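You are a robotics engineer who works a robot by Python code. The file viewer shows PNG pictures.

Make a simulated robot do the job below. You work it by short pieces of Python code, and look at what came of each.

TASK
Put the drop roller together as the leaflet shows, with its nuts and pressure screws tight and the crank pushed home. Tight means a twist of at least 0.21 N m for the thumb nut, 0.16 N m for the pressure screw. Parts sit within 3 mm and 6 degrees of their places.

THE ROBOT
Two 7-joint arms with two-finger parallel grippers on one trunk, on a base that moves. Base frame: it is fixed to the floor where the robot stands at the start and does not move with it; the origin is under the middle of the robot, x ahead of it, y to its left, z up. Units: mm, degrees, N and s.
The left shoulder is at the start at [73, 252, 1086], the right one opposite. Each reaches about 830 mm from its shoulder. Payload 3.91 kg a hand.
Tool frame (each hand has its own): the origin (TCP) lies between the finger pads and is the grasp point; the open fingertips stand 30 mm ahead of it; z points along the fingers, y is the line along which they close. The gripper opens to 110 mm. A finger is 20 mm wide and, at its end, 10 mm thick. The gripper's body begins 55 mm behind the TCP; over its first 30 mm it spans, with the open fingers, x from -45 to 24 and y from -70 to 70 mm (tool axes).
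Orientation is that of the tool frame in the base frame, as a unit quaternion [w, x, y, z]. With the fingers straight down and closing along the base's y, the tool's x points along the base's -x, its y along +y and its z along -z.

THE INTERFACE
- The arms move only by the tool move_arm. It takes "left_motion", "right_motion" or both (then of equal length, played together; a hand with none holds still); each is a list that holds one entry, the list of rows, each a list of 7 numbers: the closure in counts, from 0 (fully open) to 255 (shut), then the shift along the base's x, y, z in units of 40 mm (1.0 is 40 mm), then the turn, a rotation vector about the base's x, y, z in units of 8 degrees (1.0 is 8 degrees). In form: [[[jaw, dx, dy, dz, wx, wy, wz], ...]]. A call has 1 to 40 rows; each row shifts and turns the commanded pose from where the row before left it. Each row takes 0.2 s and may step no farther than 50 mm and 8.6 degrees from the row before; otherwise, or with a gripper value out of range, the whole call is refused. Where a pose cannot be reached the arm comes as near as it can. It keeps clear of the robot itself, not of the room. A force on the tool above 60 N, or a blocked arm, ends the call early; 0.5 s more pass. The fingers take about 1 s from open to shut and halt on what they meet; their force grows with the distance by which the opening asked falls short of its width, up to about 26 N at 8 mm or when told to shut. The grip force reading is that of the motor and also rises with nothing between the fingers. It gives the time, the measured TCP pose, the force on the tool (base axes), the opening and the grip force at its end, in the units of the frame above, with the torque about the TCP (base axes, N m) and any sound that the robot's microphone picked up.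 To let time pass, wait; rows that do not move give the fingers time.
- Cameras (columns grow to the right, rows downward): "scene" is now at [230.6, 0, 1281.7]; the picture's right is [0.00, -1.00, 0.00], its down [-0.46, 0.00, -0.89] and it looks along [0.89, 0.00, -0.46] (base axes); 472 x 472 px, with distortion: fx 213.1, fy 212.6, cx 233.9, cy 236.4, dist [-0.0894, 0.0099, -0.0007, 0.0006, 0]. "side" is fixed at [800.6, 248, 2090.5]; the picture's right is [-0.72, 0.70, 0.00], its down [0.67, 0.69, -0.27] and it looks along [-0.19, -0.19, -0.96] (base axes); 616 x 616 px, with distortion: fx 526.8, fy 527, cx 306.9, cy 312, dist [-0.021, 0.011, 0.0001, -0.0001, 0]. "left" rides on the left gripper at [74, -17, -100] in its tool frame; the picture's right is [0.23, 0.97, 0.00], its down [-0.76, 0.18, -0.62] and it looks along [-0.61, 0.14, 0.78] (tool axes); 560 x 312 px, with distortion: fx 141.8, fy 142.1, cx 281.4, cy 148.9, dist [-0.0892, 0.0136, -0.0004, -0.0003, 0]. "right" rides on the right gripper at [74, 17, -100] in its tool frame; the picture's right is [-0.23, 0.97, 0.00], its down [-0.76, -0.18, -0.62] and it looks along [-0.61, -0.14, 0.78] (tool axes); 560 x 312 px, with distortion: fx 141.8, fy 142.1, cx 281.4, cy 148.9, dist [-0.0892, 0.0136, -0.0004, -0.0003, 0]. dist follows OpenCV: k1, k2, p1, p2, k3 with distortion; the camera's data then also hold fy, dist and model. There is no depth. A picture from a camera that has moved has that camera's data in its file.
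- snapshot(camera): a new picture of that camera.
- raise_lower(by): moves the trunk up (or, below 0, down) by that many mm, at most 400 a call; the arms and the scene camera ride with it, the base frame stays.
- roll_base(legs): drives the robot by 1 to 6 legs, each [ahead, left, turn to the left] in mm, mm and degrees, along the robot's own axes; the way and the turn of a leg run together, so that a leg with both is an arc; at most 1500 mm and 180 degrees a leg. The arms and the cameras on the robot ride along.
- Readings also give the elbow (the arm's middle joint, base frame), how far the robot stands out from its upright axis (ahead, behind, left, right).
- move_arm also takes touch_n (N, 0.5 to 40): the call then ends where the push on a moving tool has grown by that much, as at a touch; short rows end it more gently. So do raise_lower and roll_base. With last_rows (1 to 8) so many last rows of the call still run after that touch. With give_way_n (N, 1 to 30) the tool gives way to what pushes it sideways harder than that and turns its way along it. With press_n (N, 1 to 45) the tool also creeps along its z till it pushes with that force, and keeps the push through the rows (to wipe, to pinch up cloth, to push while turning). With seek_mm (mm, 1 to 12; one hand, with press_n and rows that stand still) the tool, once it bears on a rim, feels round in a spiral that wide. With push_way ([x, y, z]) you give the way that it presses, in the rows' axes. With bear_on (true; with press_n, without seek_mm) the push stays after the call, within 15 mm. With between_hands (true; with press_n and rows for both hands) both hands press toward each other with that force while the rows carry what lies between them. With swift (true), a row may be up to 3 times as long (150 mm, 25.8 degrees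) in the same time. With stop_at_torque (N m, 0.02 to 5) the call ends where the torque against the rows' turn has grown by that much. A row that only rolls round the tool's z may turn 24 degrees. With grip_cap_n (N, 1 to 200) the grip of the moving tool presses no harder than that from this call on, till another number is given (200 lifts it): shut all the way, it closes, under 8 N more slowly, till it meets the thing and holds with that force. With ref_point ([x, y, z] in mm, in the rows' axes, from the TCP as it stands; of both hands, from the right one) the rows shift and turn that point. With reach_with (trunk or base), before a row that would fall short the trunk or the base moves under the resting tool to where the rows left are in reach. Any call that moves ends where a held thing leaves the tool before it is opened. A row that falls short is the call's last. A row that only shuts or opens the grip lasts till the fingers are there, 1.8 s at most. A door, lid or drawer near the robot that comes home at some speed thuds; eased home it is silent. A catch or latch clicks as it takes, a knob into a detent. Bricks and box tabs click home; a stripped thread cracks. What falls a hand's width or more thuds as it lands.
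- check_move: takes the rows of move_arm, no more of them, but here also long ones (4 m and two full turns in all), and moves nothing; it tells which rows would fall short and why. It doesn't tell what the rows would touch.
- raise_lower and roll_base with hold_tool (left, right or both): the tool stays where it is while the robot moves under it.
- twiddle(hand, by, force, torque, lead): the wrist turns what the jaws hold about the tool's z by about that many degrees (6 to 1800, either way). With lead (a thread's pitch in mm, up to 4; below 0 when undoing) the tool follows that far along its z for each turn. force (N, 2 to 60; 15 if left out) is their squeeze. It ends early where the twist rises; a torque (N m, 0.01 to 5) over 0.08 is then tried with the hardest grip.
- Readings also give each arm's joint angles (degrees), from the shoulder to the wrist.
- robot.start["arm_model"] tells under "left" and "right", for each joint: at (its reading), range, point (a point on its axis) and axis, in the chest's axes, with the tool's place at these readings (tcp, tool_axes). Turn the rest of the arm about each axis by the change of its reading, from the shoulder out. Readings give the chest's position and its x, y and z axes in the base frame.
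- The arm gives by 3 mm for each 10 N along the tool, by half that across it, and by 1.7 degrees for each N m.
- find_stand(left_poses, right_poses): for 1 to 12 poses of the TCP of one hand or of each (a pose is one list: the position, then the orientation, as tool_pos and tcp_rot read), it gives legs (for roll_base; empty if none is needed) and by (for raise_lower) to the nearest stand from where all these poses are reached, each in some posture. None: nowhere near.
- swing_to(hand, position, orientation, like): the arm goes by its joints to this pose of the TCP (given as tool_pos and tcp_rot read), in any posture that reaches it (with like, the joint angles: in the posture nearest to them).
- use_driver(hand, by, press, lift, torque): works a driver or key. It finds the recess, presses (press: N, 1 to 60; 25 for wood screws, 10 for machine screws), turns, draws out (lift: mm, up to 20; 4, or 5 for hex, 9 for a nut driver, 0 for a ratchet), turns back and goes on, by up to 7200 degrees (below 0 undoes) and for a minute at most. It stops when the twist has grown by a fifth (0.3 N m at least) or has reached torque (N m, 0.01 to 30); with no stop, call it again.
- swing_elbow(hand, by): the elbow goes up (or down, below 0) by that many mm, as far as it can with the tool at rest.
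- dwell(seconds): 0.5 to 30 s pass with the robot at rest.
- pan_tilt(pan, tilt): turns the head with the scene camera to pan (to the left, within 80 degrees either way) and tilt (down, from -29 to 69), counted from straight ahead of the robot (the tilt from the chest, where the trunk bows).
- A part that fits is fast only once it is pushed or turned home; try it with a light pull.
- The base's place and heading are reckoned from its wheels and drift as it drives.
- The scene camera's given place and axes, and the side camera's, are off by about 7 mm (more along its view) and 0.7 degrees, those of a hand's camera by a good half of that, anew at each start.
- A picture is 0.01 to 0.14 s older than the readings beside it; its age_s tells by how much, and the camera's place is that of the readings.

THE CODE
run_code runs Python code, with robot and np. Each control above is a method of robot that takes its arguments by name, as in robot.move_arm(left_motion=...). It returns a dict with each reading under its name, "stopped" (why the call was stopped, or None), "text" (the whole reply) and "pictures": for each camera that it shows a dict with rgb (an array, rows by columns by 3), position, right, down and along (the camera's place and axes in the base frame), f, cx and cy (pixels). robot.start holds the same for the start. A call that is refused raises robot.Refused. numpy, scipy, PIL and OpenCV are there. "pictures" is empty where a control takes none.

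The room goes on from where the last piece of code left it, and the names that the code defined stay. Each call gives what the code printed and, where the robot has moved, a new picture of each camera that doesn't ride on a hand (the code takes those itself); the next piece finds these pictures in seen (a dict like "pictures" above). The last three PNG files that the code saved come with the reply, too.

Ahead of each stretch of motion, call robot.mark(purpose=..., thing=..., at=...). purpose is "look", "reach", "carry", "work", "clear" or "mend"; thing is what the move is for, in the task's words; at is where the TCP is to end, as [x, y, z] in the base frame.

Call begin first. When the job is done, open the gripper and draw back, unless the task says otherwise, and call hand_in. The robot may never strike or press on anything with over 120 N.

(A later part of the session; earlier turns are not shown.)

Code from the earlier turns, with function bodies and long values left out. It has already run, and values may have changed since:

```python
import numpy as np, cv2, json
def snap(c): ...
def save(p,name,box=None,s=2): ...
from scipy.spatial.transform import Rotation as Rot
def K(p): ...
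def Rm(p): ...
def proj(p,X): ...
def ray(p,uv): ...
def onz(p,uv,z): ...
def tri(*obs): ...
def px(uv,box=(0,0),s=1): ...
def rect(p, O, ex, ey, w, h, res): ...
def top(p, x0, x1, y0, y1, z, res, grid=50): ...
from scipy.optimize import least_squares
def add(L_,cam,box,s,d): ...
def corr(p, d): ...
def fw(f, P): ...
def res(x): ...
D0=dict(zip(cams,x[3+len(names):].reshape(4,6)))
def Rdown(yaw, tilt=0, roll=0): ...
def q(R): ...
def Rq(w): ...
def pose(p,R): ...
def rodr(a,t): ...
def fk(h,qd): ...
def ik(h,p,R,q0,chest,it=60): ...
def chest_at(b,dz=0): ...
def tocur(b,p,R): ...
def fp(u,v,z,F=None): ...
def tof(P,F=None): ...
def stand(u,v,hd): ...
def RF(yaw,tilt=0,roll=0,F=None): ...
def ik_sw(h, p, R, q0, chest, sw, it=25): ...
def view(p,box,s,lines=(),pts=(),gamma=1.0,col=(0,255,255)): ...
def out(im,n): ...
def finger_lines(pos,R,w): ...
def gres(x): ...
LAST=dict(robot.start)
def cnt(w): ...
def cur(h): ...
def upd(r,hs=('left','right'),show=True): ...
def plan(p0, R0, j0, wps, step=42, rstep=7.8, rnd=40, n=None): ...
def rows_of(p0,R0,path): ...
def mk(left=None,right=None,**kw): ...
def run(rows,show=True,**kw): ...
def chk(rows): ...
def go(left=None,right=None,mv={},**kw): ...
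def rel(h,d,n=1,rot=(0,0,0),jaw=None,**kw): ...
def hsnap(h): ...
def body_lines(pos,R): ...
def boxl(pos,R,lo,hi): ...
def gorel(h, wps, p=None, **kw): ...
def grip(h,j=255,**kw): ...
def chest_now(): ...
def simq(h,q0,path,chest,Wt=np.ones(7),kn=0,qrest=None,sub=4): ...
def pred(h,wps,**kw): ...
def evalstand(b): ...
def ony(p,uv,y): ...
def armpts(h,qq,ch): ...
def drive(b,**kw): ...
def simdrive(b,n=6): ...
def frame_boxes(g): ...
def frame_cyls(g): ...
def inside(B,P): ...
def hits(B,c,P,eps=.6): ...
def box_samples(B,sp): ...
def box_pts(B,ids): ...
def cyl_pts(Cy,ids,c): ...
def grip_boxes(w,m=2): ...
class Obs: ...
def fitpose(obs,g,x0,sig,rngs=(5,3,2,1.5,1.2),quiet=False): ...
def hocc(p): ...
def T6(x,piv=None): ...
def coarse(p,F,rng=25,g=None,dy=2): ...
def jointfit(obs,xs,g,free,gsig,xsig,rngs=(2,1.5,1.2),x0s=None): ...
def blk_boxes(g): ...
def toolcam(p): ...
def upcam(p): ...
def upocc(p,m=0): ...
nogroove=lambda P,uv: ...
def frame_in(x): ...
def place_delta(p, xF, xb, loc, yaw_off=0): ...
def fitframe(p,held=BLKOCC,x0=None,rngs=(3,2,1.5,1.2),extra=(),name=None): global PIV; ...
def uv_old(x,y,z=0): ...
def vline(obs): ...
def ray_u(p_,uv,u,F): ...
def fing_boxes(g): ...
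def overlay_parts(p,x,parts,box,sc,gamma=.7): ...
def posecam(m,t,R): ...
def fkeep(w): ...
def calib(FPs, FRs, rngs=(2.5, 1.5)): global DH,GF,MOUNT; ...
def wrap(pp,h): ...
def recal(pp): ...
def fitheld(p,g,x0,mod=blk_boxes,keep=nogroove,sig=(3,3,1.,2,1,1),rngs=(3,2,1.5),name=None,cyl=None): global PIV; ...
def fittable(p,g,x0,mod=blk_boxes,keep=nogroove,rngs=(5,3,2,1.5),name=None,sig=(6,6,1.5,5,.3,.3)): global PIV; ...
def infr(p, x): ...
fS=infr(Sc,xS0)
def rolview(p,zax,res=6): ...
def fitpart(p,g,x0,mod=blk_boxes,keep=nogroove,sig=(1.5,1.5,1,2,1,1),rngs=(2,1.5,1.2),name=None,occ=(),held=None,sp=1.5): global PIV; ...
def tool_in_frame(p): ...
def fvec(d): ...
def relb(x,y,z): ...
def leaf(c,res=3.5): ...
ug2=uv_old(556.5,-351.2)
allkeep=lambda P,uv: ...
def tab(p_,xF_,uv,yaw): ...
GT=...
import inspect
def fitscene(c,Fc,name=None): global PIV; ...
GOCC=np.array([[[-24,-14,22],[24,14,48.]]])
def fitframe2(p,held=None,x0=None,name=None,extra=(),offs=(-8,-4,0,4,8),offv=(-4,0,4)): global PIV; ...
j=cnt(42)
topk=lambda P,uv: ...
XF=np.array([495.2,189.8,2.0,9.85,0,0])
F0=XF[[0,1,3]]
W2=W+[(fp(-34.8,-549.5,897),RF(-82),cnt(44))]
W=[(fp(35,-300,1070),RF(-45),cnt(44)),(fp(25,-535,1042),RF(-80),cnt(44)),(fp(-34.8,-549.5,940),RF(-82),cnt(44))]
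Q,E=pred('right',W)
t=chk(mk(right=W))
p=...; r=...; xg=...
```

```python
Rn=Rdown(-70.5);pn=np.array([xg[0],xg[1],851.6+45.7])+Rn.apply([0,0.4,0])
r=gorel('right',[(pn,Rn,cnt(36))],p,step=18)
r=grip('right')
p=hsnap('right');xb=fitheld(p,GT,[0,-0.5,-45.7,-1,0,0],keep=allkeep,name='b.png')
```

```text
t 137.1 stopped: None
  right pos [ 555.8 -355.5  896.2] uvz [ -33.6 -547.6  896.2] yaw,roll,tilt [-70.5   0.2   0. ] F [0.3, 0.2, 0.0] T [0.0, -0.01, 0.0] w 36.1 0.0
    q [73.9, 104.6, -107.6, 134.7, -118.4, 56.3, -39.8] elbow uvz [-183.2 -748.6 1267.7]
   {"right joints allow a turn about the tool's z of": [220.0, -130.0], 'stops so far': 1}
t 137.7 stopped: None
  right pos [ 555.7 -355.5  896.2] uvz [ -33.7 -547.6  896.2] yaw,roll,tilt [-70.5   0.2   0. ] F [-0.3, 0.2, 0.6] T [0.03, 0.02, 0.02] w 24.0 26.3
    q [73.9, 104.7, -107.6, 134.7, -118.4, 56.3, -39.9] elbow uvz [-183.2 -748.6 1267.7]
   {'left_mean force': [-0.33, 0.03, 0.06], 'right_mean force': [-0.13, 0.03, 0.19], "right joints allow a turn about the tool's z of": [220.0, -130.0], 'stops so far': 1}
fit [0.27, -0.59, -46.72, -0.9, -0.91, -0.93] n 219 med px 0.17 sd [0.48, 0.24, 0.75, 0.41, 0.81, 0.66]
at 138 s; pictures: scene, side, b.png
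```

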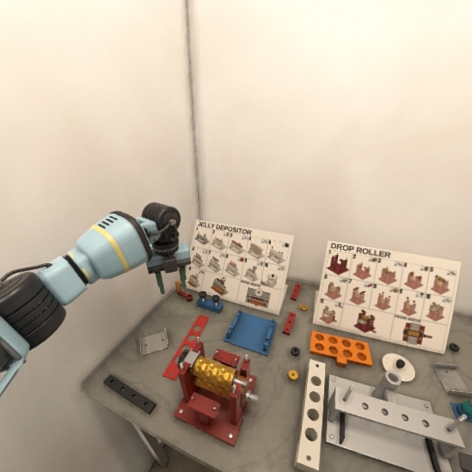

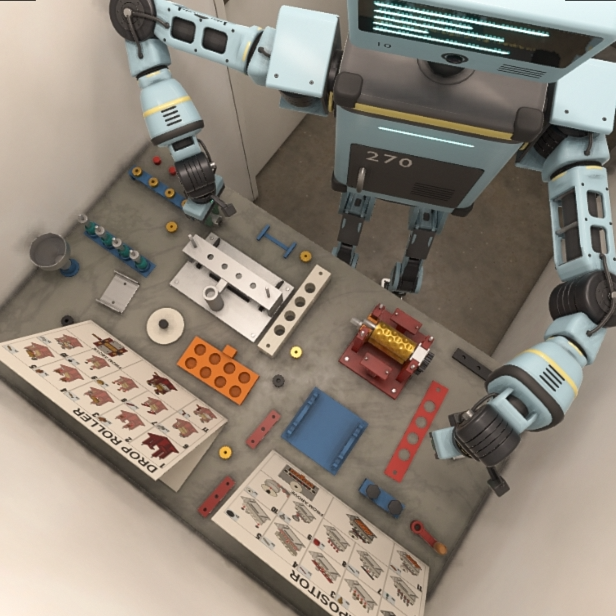

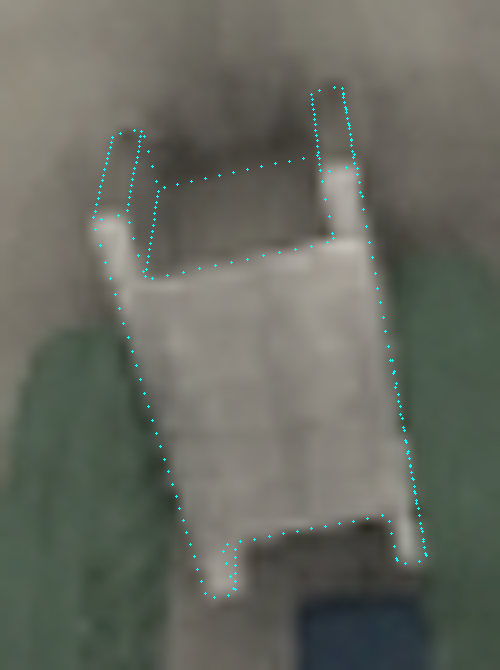

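```python
W=[(fp(-32,-549,950),RF(-80.5)),(fp(22,-540,1055),RF(-76)),(fp(35,-300,1082),RF(-40)),(fp(2,-66,1082),RF(0.5)),(fp(0,-62,1050),RF(0.5))]
Q,E=pred('right',W,rnd=25);t=chk(mk(right=W,rnd=25));print(t)
if 'every row' in t and E[:,1].min()>-762:
    robot.mark(purpose='carry',thing='grey top block',at=fp(0,-62,1030).round().tolist())
    r=go(right=W,rnd=25)
    p=hsnap('right');xb=fitheld(p,GT,[0,-0.5,-46,-1,0,0],keep=allkeep,name='b.png')
    x=fitframe2(p,GOCC,name='a.png',offs=(-4,0,4));print(tool_in_frame(p))
```

```text
right elbow v range -755.0 -361.0 z min 1212.0 end [  70.6 -361.2 1211.8] q end [ 91.5  16.1 -83.6 103.7 -96.3  95.9 -71.6] margin [ 76.  36.  42.   5.  49.  16. 100.]
every row is in reach
t 141.8 stopped: None
  right pos [ 505.3  127.7 1051.2] uvz [  -0.7  -62.9 1051.2] yaw,roll,tilt [10.4 -0.   0.1] F [0.4, 0.7, -1.0] T [0.01, -0.03, -0.04] w 24.0 26.0
    q [92.1, 16.4, -83.6, 104.3, -95.9, 96.1, -71.3] elbow uvz [  71.  -362.3 1215. ]
   {"right joints allow a turn about the tool's z of": [240.0, -100.0], 'stops so far': 1}
fit [0.16, -0.53, -46.7, -1.41, -0.69, -0.66] n 222 med px 0.2 sd [0.52, 0.26, 0.85, 0.41, 0.91, 0.73]
[(509.0, [494.6, 189.7]), (497.0, [494.5, 191.0]), (457.0, [494.4, 188.4]), (415.0, [496.5, 190.1]), (390.0, [491.5, 190.0])]
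fit [494.55, 189.48, 2.19, 9.66, -0.17, -0.15] n 658 med px 0.23 sd [0.15, 0.17, 0.3, 0.12, 0.1, 0.12]
(array([   0.1,  -63.3, 1048.9]), array([ 0.7,  0.2, -0. ]))
at 142 s; pictures: scene, side, b.png, a.png
```

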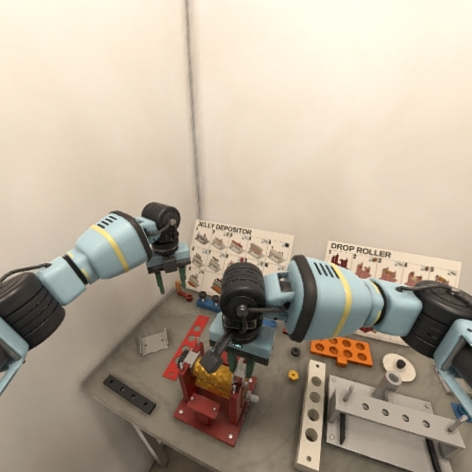

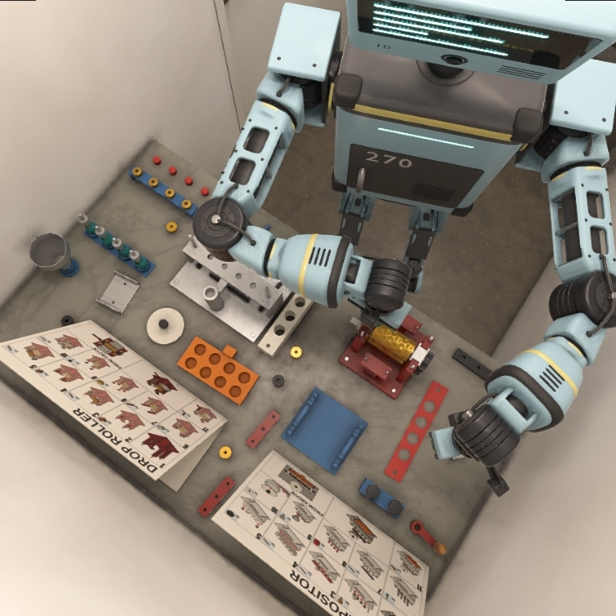

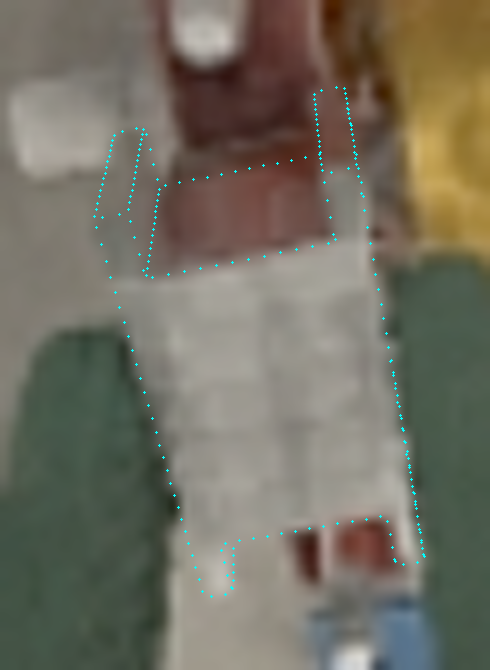

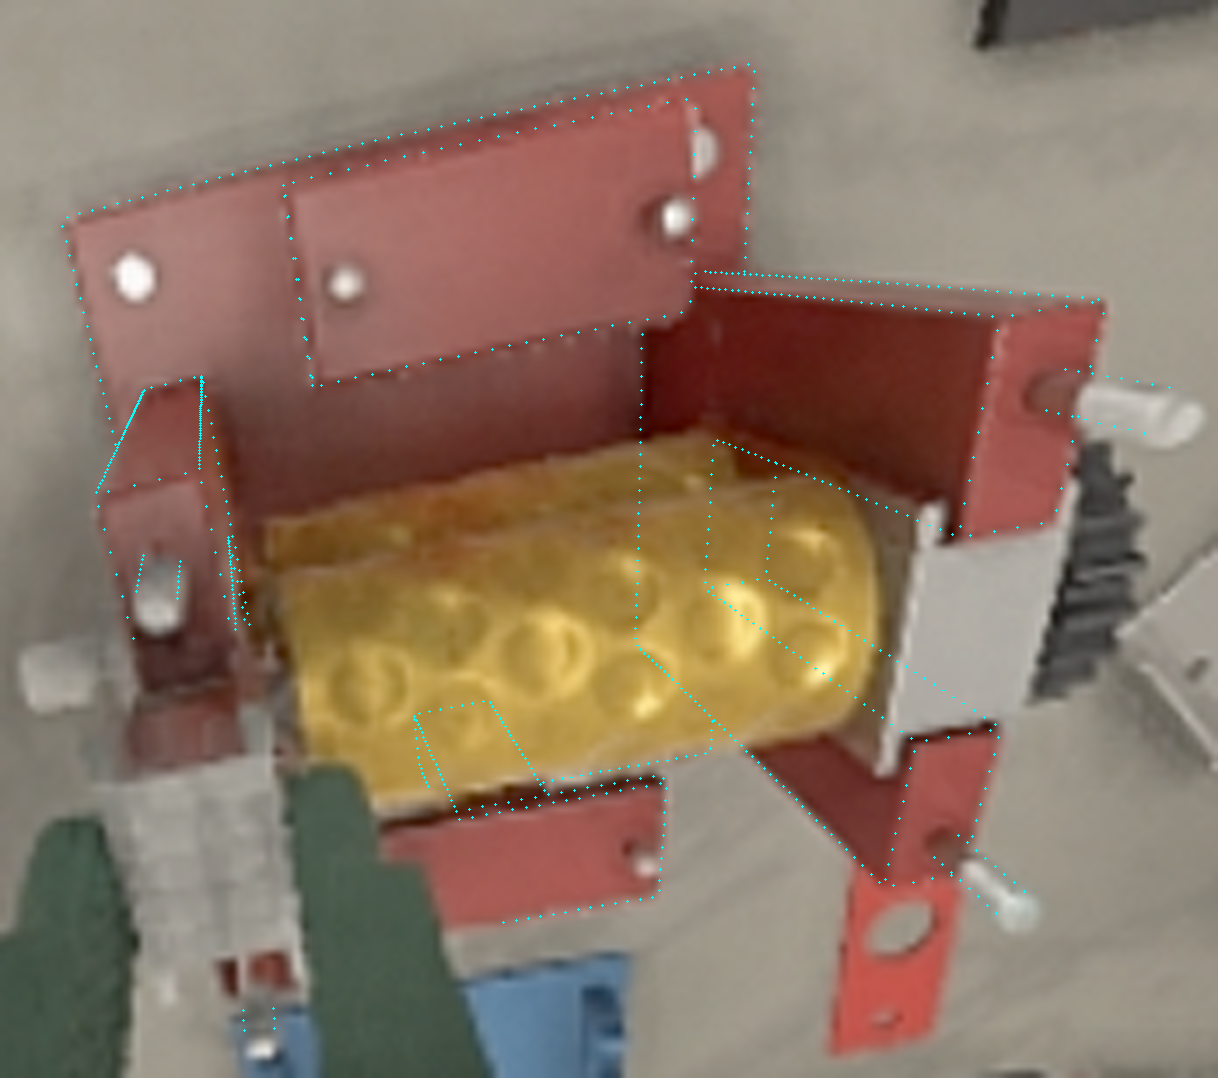

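```python
xbm=np.array([0,0.0,-46.3,-0.7,0,0])
pn,Rn=place_delta(p,x,xbm,[0,-62.3,997]);pn2,_=place_delta(p,x,xbm,[0,-62.3,983])
r=gorel('right',[(pn,Rn),(pn2,Rn)],p,step=4,rnd=1,mv=dict(touch_n=6))
p=hsnap('right');x=fitframe(p,held=GOCC);print(tool_in_frame(p))
xb=fitheld(p,GT,[0,-0.5,-46.3,-1,0,0],keep=allkeep)
save(p,'a.png',box=(190,30,420,200),s=5)
```

```text
shift [-0.1  1.  -5.6] turn 0.03
shift [ -0.1   0.9 -19.6] turn 0.03
t 143.7 stopped: None
  right pos [ 505.4  128.9 1031.4] uvz [  -0.4  -61.7 1031.4] yaw,roll,tilt [10.3  0.  -0. ] F [-0.7, -0.2, -3.0] T [-0.04, -0.03, -0.01] w 24.0 26.2
    q [90.4, 16.2, -85.1, 103.6, -98.0, 94.5, -71.8] elbow uvz [  69.9 -360.3 1201.7]
   {"right joints allow a turn about the tool's z of": [250.0, -100.0], 'stops so far': 1}
fit [494.75, 189.52, 0.76, 9.36, -0.29, -0.15] n 691 med px 0.25 sd [0.14, 0.13, 0.26, 0.11, 0.09, 0.13]
(array([   1.5,  -62.2, 1029.8]), array([ 1. ,  0.3, -0.1]))
fit [0.61, -0.52, -46.75, -1.7, -1.76, -0.2] n 231 med px 0.19 sd [0.53, 0.22, 0.74, 0.39, 1.03, 0.59]
at 144 s; pictures: scene, side, a.png
```

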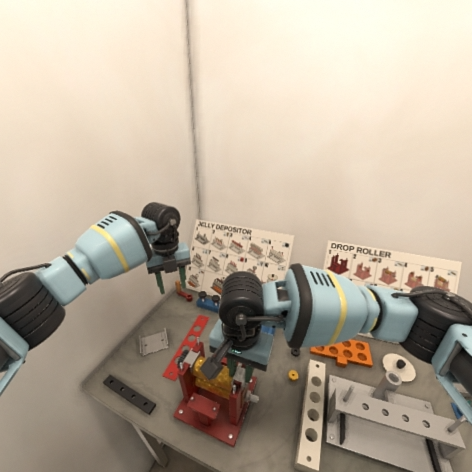

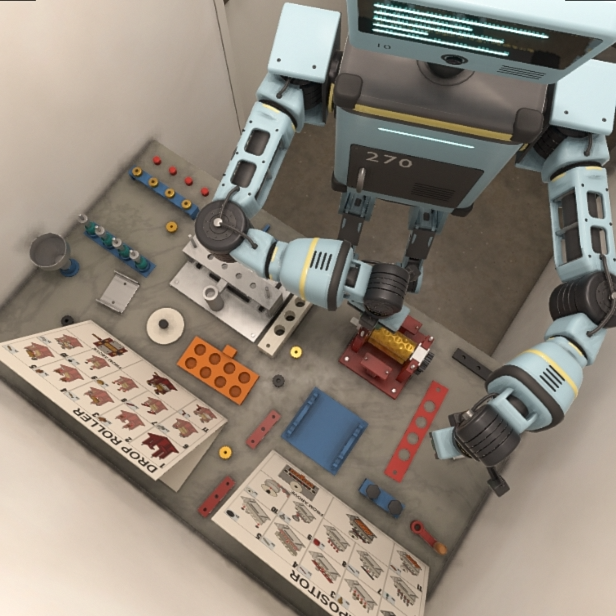

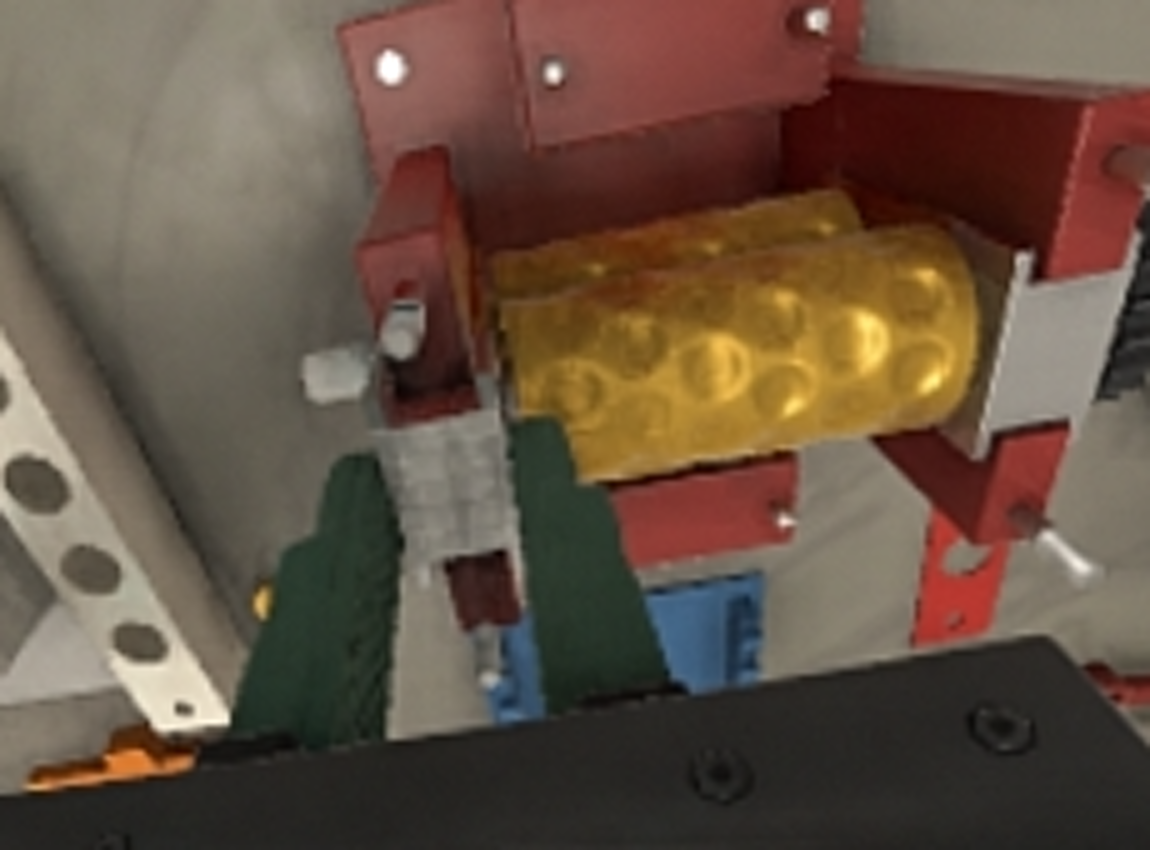

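```python
robot.mark(purpose='clear',thing='grey top block',at=fp(0,-62,1078).round().tolist())
j=cnt(42)
r=run({'right':[[j,0,0,0,0,0,0],[j,0,0,.3,0,0,0],[j,0,0,.6,0,0,0],[j,0,0,.25,0,0,0]]})
p=hsnap('right');x=fitframe(p,held=None);print(tool_in_frame(p))
xg=fitpart(p,GT,[0,-62,974,0,0,0],keep=topk,sig=(1.5,1.5,3,2,1,1),name='b.png')
xg=fitpart(p,GT,[0,62,974,0,0,0],keep=topk,sig=(1.5,1.5,3,2,1,1))
save(p,'a.png',box=(190,10,440,190),s=5)
s=snap('side');c=snap('scene')
```

```text
t 145.2 stopped: None
  right pos [ 506.3  129.6 1077.1] uvz [   0.6  -61.2 1077.1] yaw,roll,tilt [10.4  0.  -0. ] F [0.4, -0.4, 0.8] T [-0.01, 0.01, -0.01] w 41.8 0.1
    q [94.3, 15.9, -81.6, 103.7, -93.2, 98.1, -71.2] elbow uvz [  73.4 -355.7 1225.3]
   {"right joints allow a turn about the tool's z of": [240.0, -100.0], 'stops so far': 1}
fit [496.14, 188.77, 1.33, 9.75, 0.11, -0.02] n 809 med px 0.23 sd [0.14, 0.15, 0.34, 0.1, 0.1, 0.12]
(array([  -0.7,  -61.7, 1074.7]), array([ 0.5, -0.2, -0. ]))
fit [-1.45, -61.69, 972.75, 0.57, 0.09, -0.01] n 116 med px 0.14 sd [0.95, 0.44, 1.9, 0.67, 0.99, 0.96]
fit [-0.4, 64.24, 971.21, 0.65, -0.04, 0.06] n 88 med px 0.18 sd [1.02, 1.67, 2.38, 1.08, 0.92, 0.95]
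at 145 s; pictures: scene, side, b.png, a.png
```

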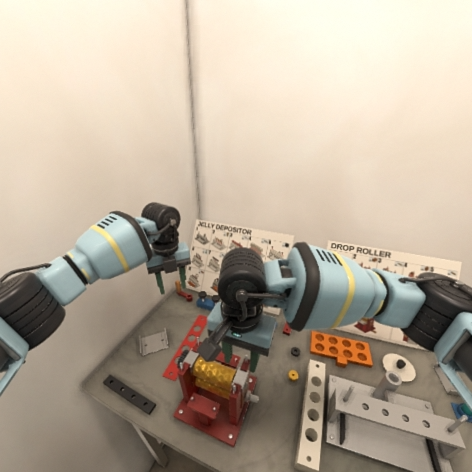

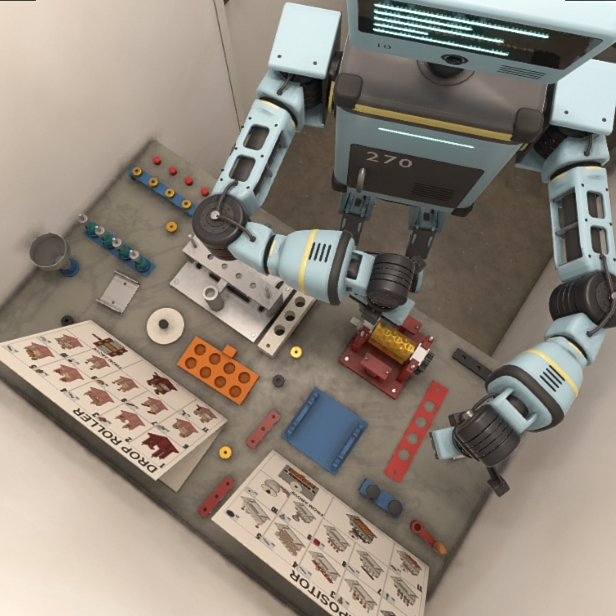

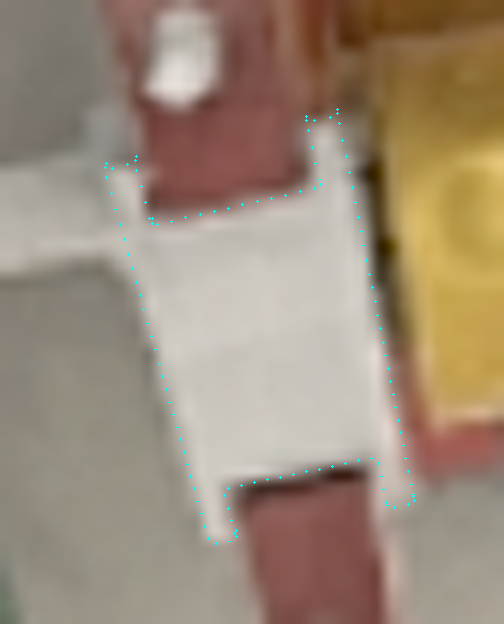

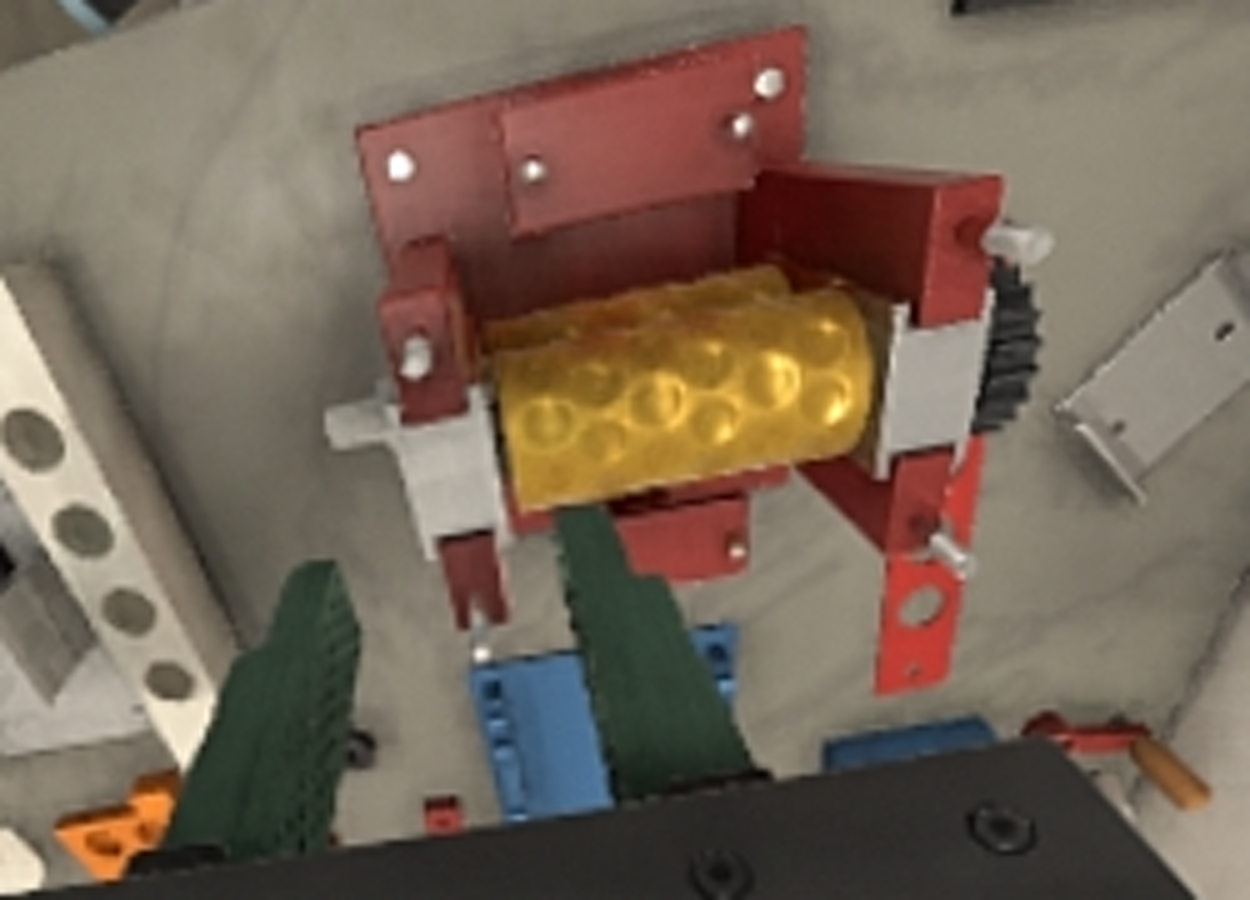

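```python
pl=hsnap('left');save(pl,'a.png',s=2.5)
s=corr(snap('side'),D0['side']);save(s,'b.png',box=(280,0,560,340),s=4)
print(robot.start.keys())
print(robot.start['text'][:3000])
```

```text
dict_keys(['stopped', 'text', 'time', 'left_tool_pos', 'left_tcp_rot', 'left_wrist_force', 'left_torque', 'left_gripper_width', 'left_grip_force', 'left_joint angles', 'left_elbow', 'right_tool_pos', 'right_tcp_rot', 'right_wrist_force', 'right_torque', 'right_gripper_width', 'right_grip_force', 'right_joint angles', 'right_elbow', 'trunk travel left (down, up)', 'robot x, y, heading', 'stands out', 'chest position', 'chest axes', 'head pan, tilt', 'pictures', 'arm_model'])
time: 0.0
left_tool_pos: [316.3, 181.8, 1174.4]
left_tcp_rot: [0.0, -0.001, 1.0, -0.001]
left_wrist_force: [-0.6, 0.0, -0.1]
left_torque: [0.0, 0.0, 0.0]
left_gripper_width: 110.2
left_grip_force: 0.1
left_joint angles: [146.4, 41.4, -62.5, 119.2, -47.5, 115.2, -87.2]
left_elbow: [307.3, 455.0, 1212.7]
right_tool_pos: [350.7, -97.5, 1209.6]
right_tcp_rot: [0.001, 0.0, 1.0, 0.0]
right_wrist_force: [0.1, -0.5, -0.2]
right_torque: [0.02, -0.01, 0.02]
right_gripper_width: 110.0
right_grip_force: 0.0
right_joint angles: [150.5, 25.2, -66.6, 103.0, -52.0, 115.2, -87.7]
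right_elbow: [341.0, -368.1, 1253.7]
trunk travel left (down, up): [-350.0, 164.0]
robot x, y, heading: [-1.2, -0.9, -0.2]
stands out: [422.0, 306.0, 527.0, 440.0]
chest position: [56.3, -0.1, 1095.6]
chest axes: [[0.8595, 0.0, -0.5112], [0.0, 1.0, 0.0], [0.5112, 0.0, 0.8595]]
head pan, tilt: [0.0, 27.1]
at 145 s; pictures: a.png, b.png
```

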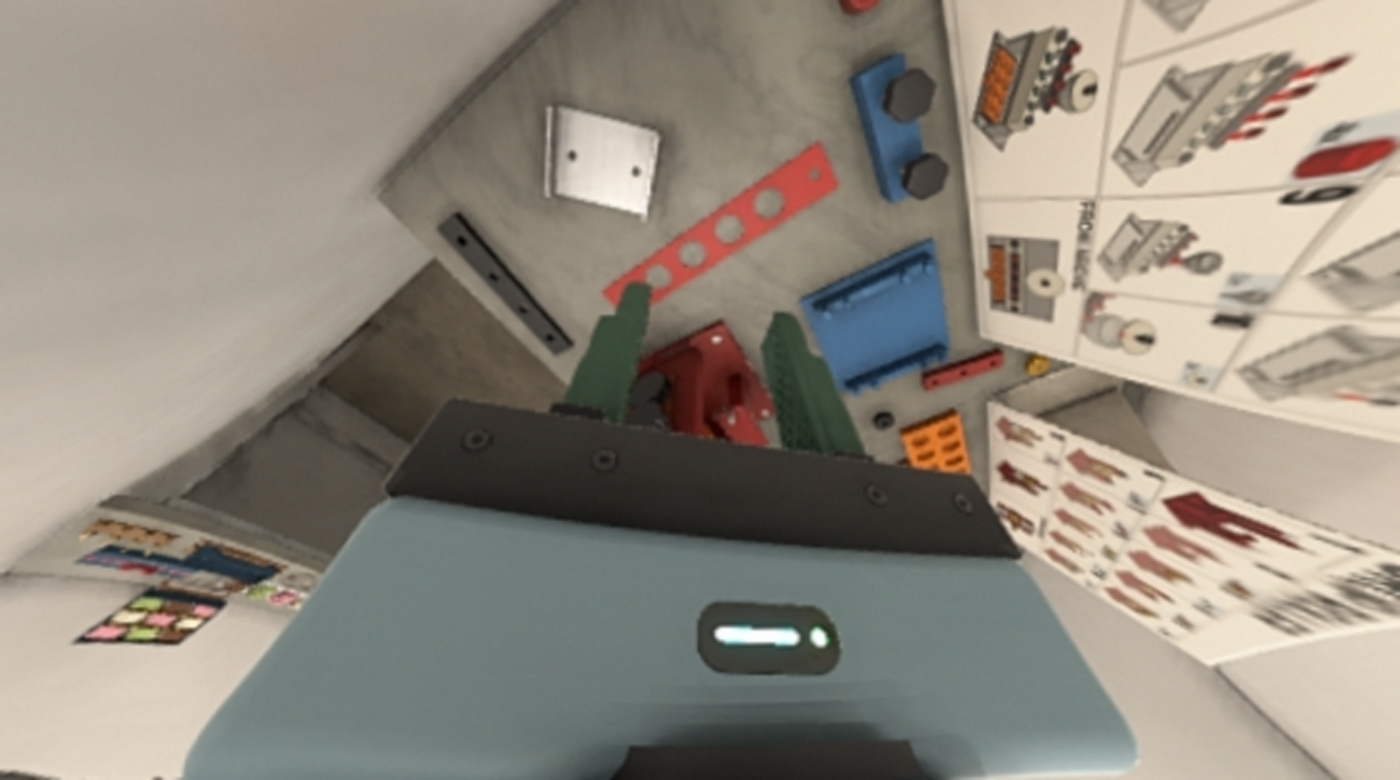

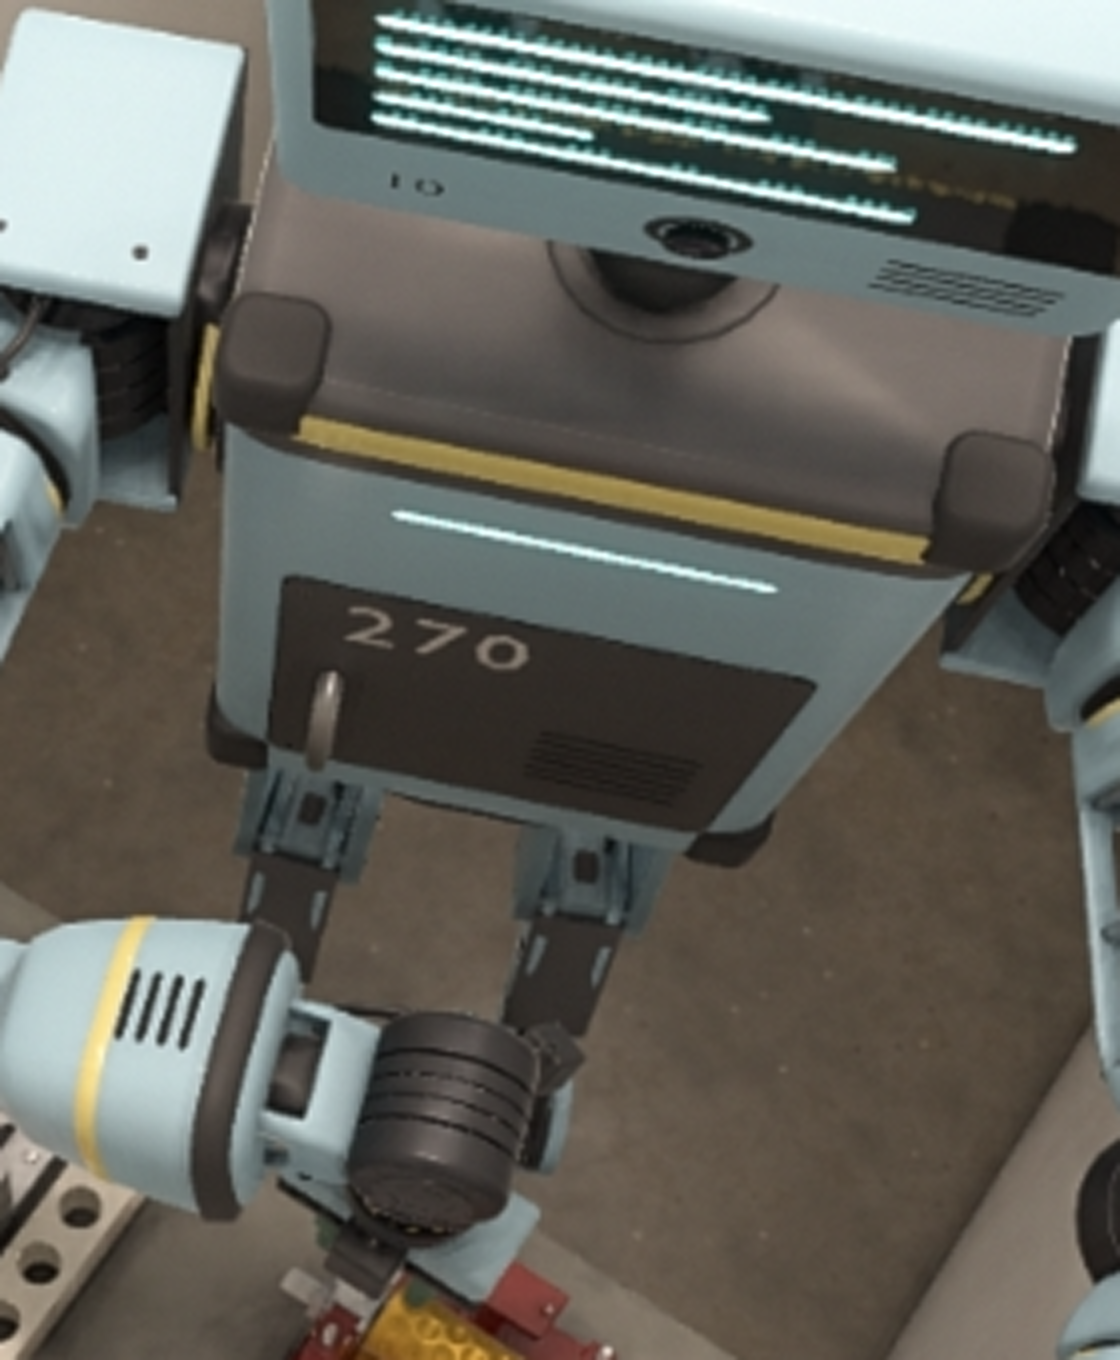

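```python
s0=corr(snap('side'),D0['side'])
sF=dict(fS);sF['rgb']=s0['rgb']
bx,by,bh=LAST['robot x, y, heading'];bF=tof([bx,by,0]);hF=bh-F0[2];print('base in frame',bF,hF)
def relF(x,y,z): return np.array([bF[0],bF[1],0])+Rot.from_euler('z',hF,degrees=True).apply([x,y,z])
def sym(uvL,uvR,g=(100,150,1100)):
    f=lambda a:np.r_[proj(sF,relF(a[0],a[1],a[2]))[0]-uvL,proj(sF,relF(a[0],-a[1],a[2]))[0]-uvR]
    o=least_squares(f,g);return o.x.round(),np.abs(o.fun).max().round(1)
q4=lambda x,y:np.array([280+(x+.5)/4-.5,(y+.5)/4-.5])
print('top corners',sym(q4(990,505),q4(272,362)))
print('bottom corners',sym(q4(735,850),q4(235,740)))
print('knee/thigh end',sym(q4(572,925),q4(298,870),(50,90,600)))
```

```text
base in frame [-360.2 -196.8    0. ] 21.950000000000003
top corners (array([ 132.,  143., 1381.]), np.float64(0.0))
bottom corners (array([  91.,  144., 1011.]), np.float64(0.6))
knee/thigh end (array([ 31.,  96., 755.]), np.float64(0.4))
at 145 s; pictures: none, as the robot has not moved
```

```python
XF=np.array([495.3,189.5,1.7,9.75,0,0]);F0=XF[[0,1,3]]
cS=corr(snap('scene'),D0['scene']);xS=fitscene(cS,[490.9,185.7,9.9]);fCs=infr(cS,xS)
fLl=infr(pl,XF)
save(cS,'a.png',box=(270,210,350,350),s=8)
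save(pl,'b.png',box=(360,100,560,290),s=6)
save(s0,'c.png',box=(140,390,300,530),s=8)
```

```text
fit [490.9, 185.71, 1.05, 9.9, -0.17, -0.03] n 1066 med px 0.18 sd [0.4, 0.36, 0.98, 0.14, 0.18, 0.14]
at 145 s; pictures: a.png, b.png, c.png
```

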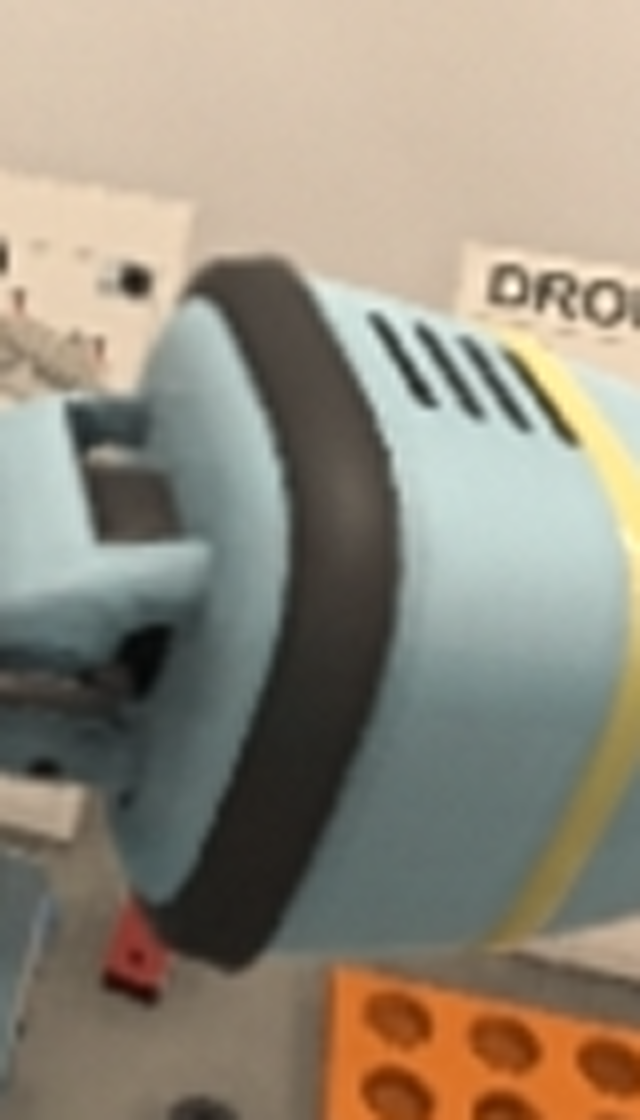

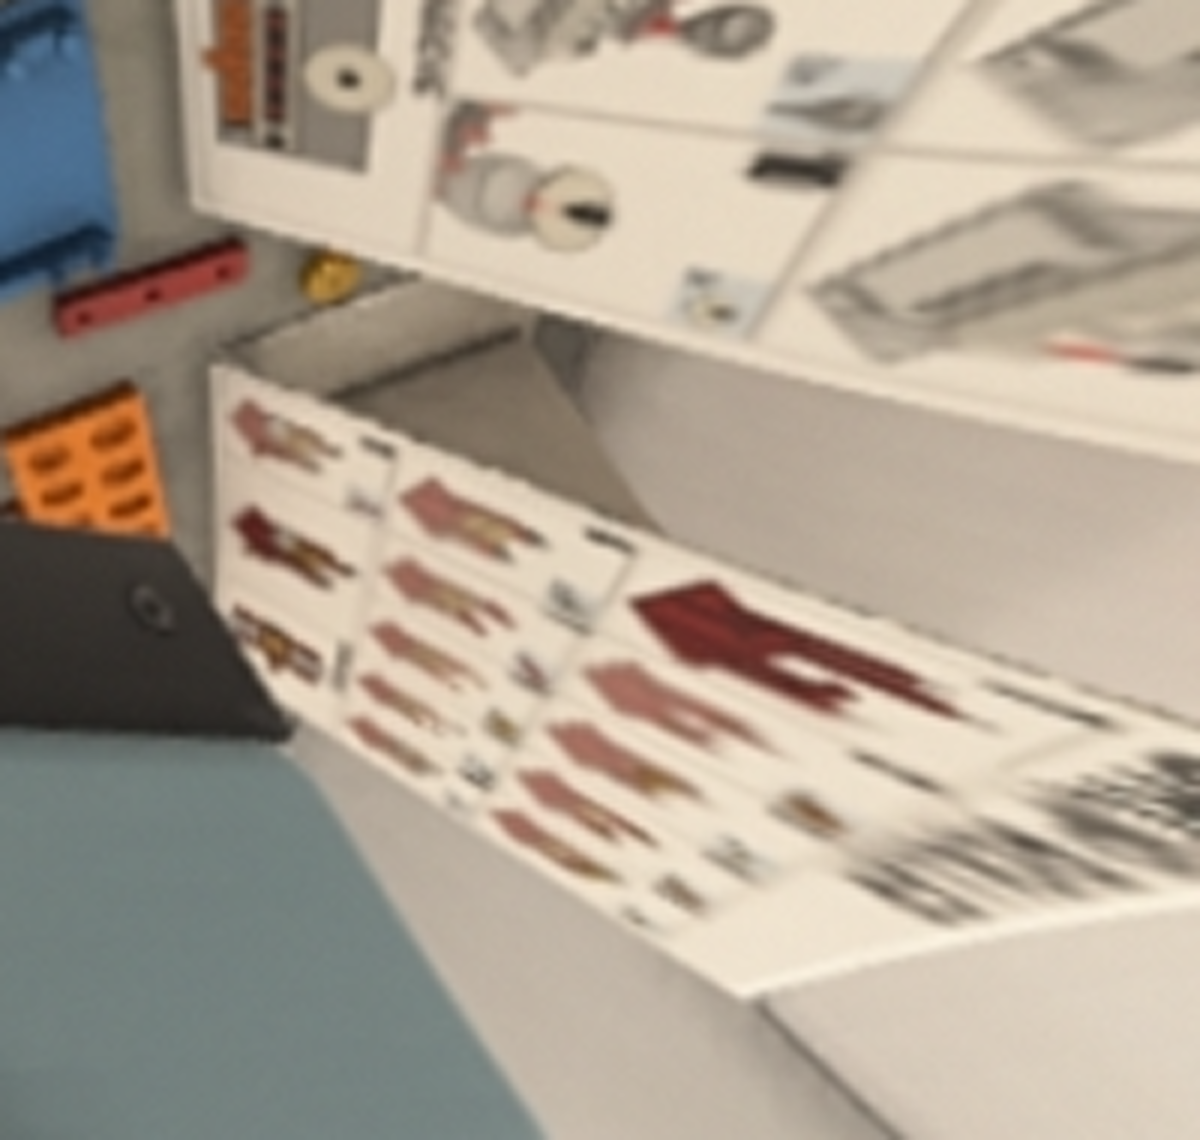

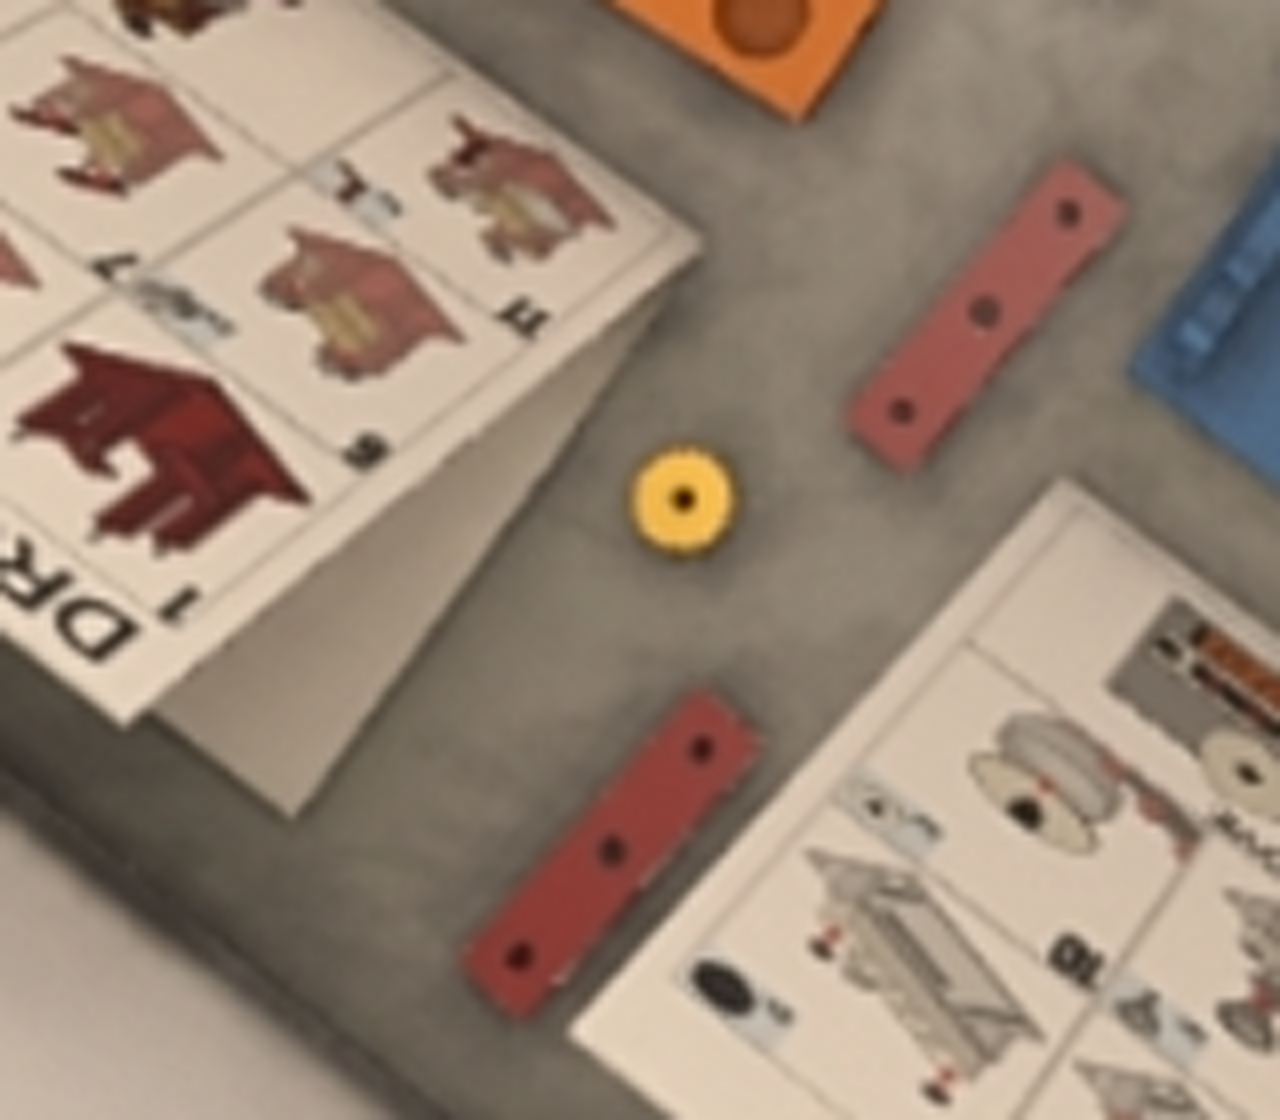

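```python
S_=lambda x,y:(sF,px((x,y),(140,390),8));C_=lambda x,y:(fCs,px((x,y),(270,210),8));L_=lambda x,y:(fLl,px((x,y),(360,100),6))
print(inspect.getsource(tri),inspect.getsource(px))
print('jelly top',tri(S_(570,1032),C_(195,203)))
print('drop top',tri(S_(122,728),C_(468,243)))
print('jelly bot',tri(S_(1062,480),C_(72,838),L_(194,210)),onz(*S_(1062,480),852))
print('drop bot',tri(S_(702,243),L_(213,368)),onz(*S_(702,243),852))
print('wedge',onz(*S_(293,818),850))
for n,a in dict(c1n=(1068,212),c1m=(985,312),c1f=(902,411),c2n=(701,749),c2m=(612,851),c2f=(519,957)).items(): print(n,onz(*S_(*a),860))
print('nut',onz(*S_(683,498),861))
print('cap1 mid',tri(S_(985,312),L_(153,294)),'cap1 near',tri(S_(1068,212),L_(84,318),C_(137,957)))
```

```text
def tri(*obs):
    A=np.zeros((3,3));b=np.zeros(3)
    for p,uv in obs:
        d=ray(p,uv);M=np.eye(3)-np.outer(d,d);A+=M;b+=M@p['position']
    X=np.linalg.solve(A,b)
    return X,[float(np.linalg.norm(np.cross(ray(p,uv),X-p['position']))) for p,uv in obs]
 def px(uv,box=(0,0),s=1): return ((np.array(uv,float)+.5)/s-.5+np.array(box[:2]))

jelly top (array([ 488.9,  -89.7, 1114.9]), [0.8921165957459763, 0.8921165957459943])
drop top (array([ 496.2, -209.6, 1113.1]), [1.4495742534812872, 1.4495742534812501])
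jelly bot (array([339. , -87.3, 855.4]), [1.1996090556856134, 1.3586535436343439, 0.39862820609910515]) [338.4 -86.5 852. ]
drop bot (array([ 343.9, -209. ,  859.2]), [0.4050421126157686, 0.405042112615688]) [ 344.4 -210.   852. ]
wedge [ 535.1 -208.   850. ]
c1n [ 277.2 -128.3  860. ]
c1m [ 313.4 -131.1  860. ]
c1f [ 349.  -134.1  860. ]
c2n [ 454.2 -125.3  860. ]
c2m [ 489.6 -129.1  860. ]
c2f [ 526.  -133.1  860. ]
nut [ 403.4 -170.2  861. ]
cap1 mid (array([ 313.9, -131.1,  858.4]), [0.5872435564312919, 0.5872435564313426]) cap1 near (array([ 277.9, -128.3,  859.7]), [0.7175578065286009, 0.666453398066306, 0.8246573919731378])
at 145 s; pictures: none, as the robot has not moved
```

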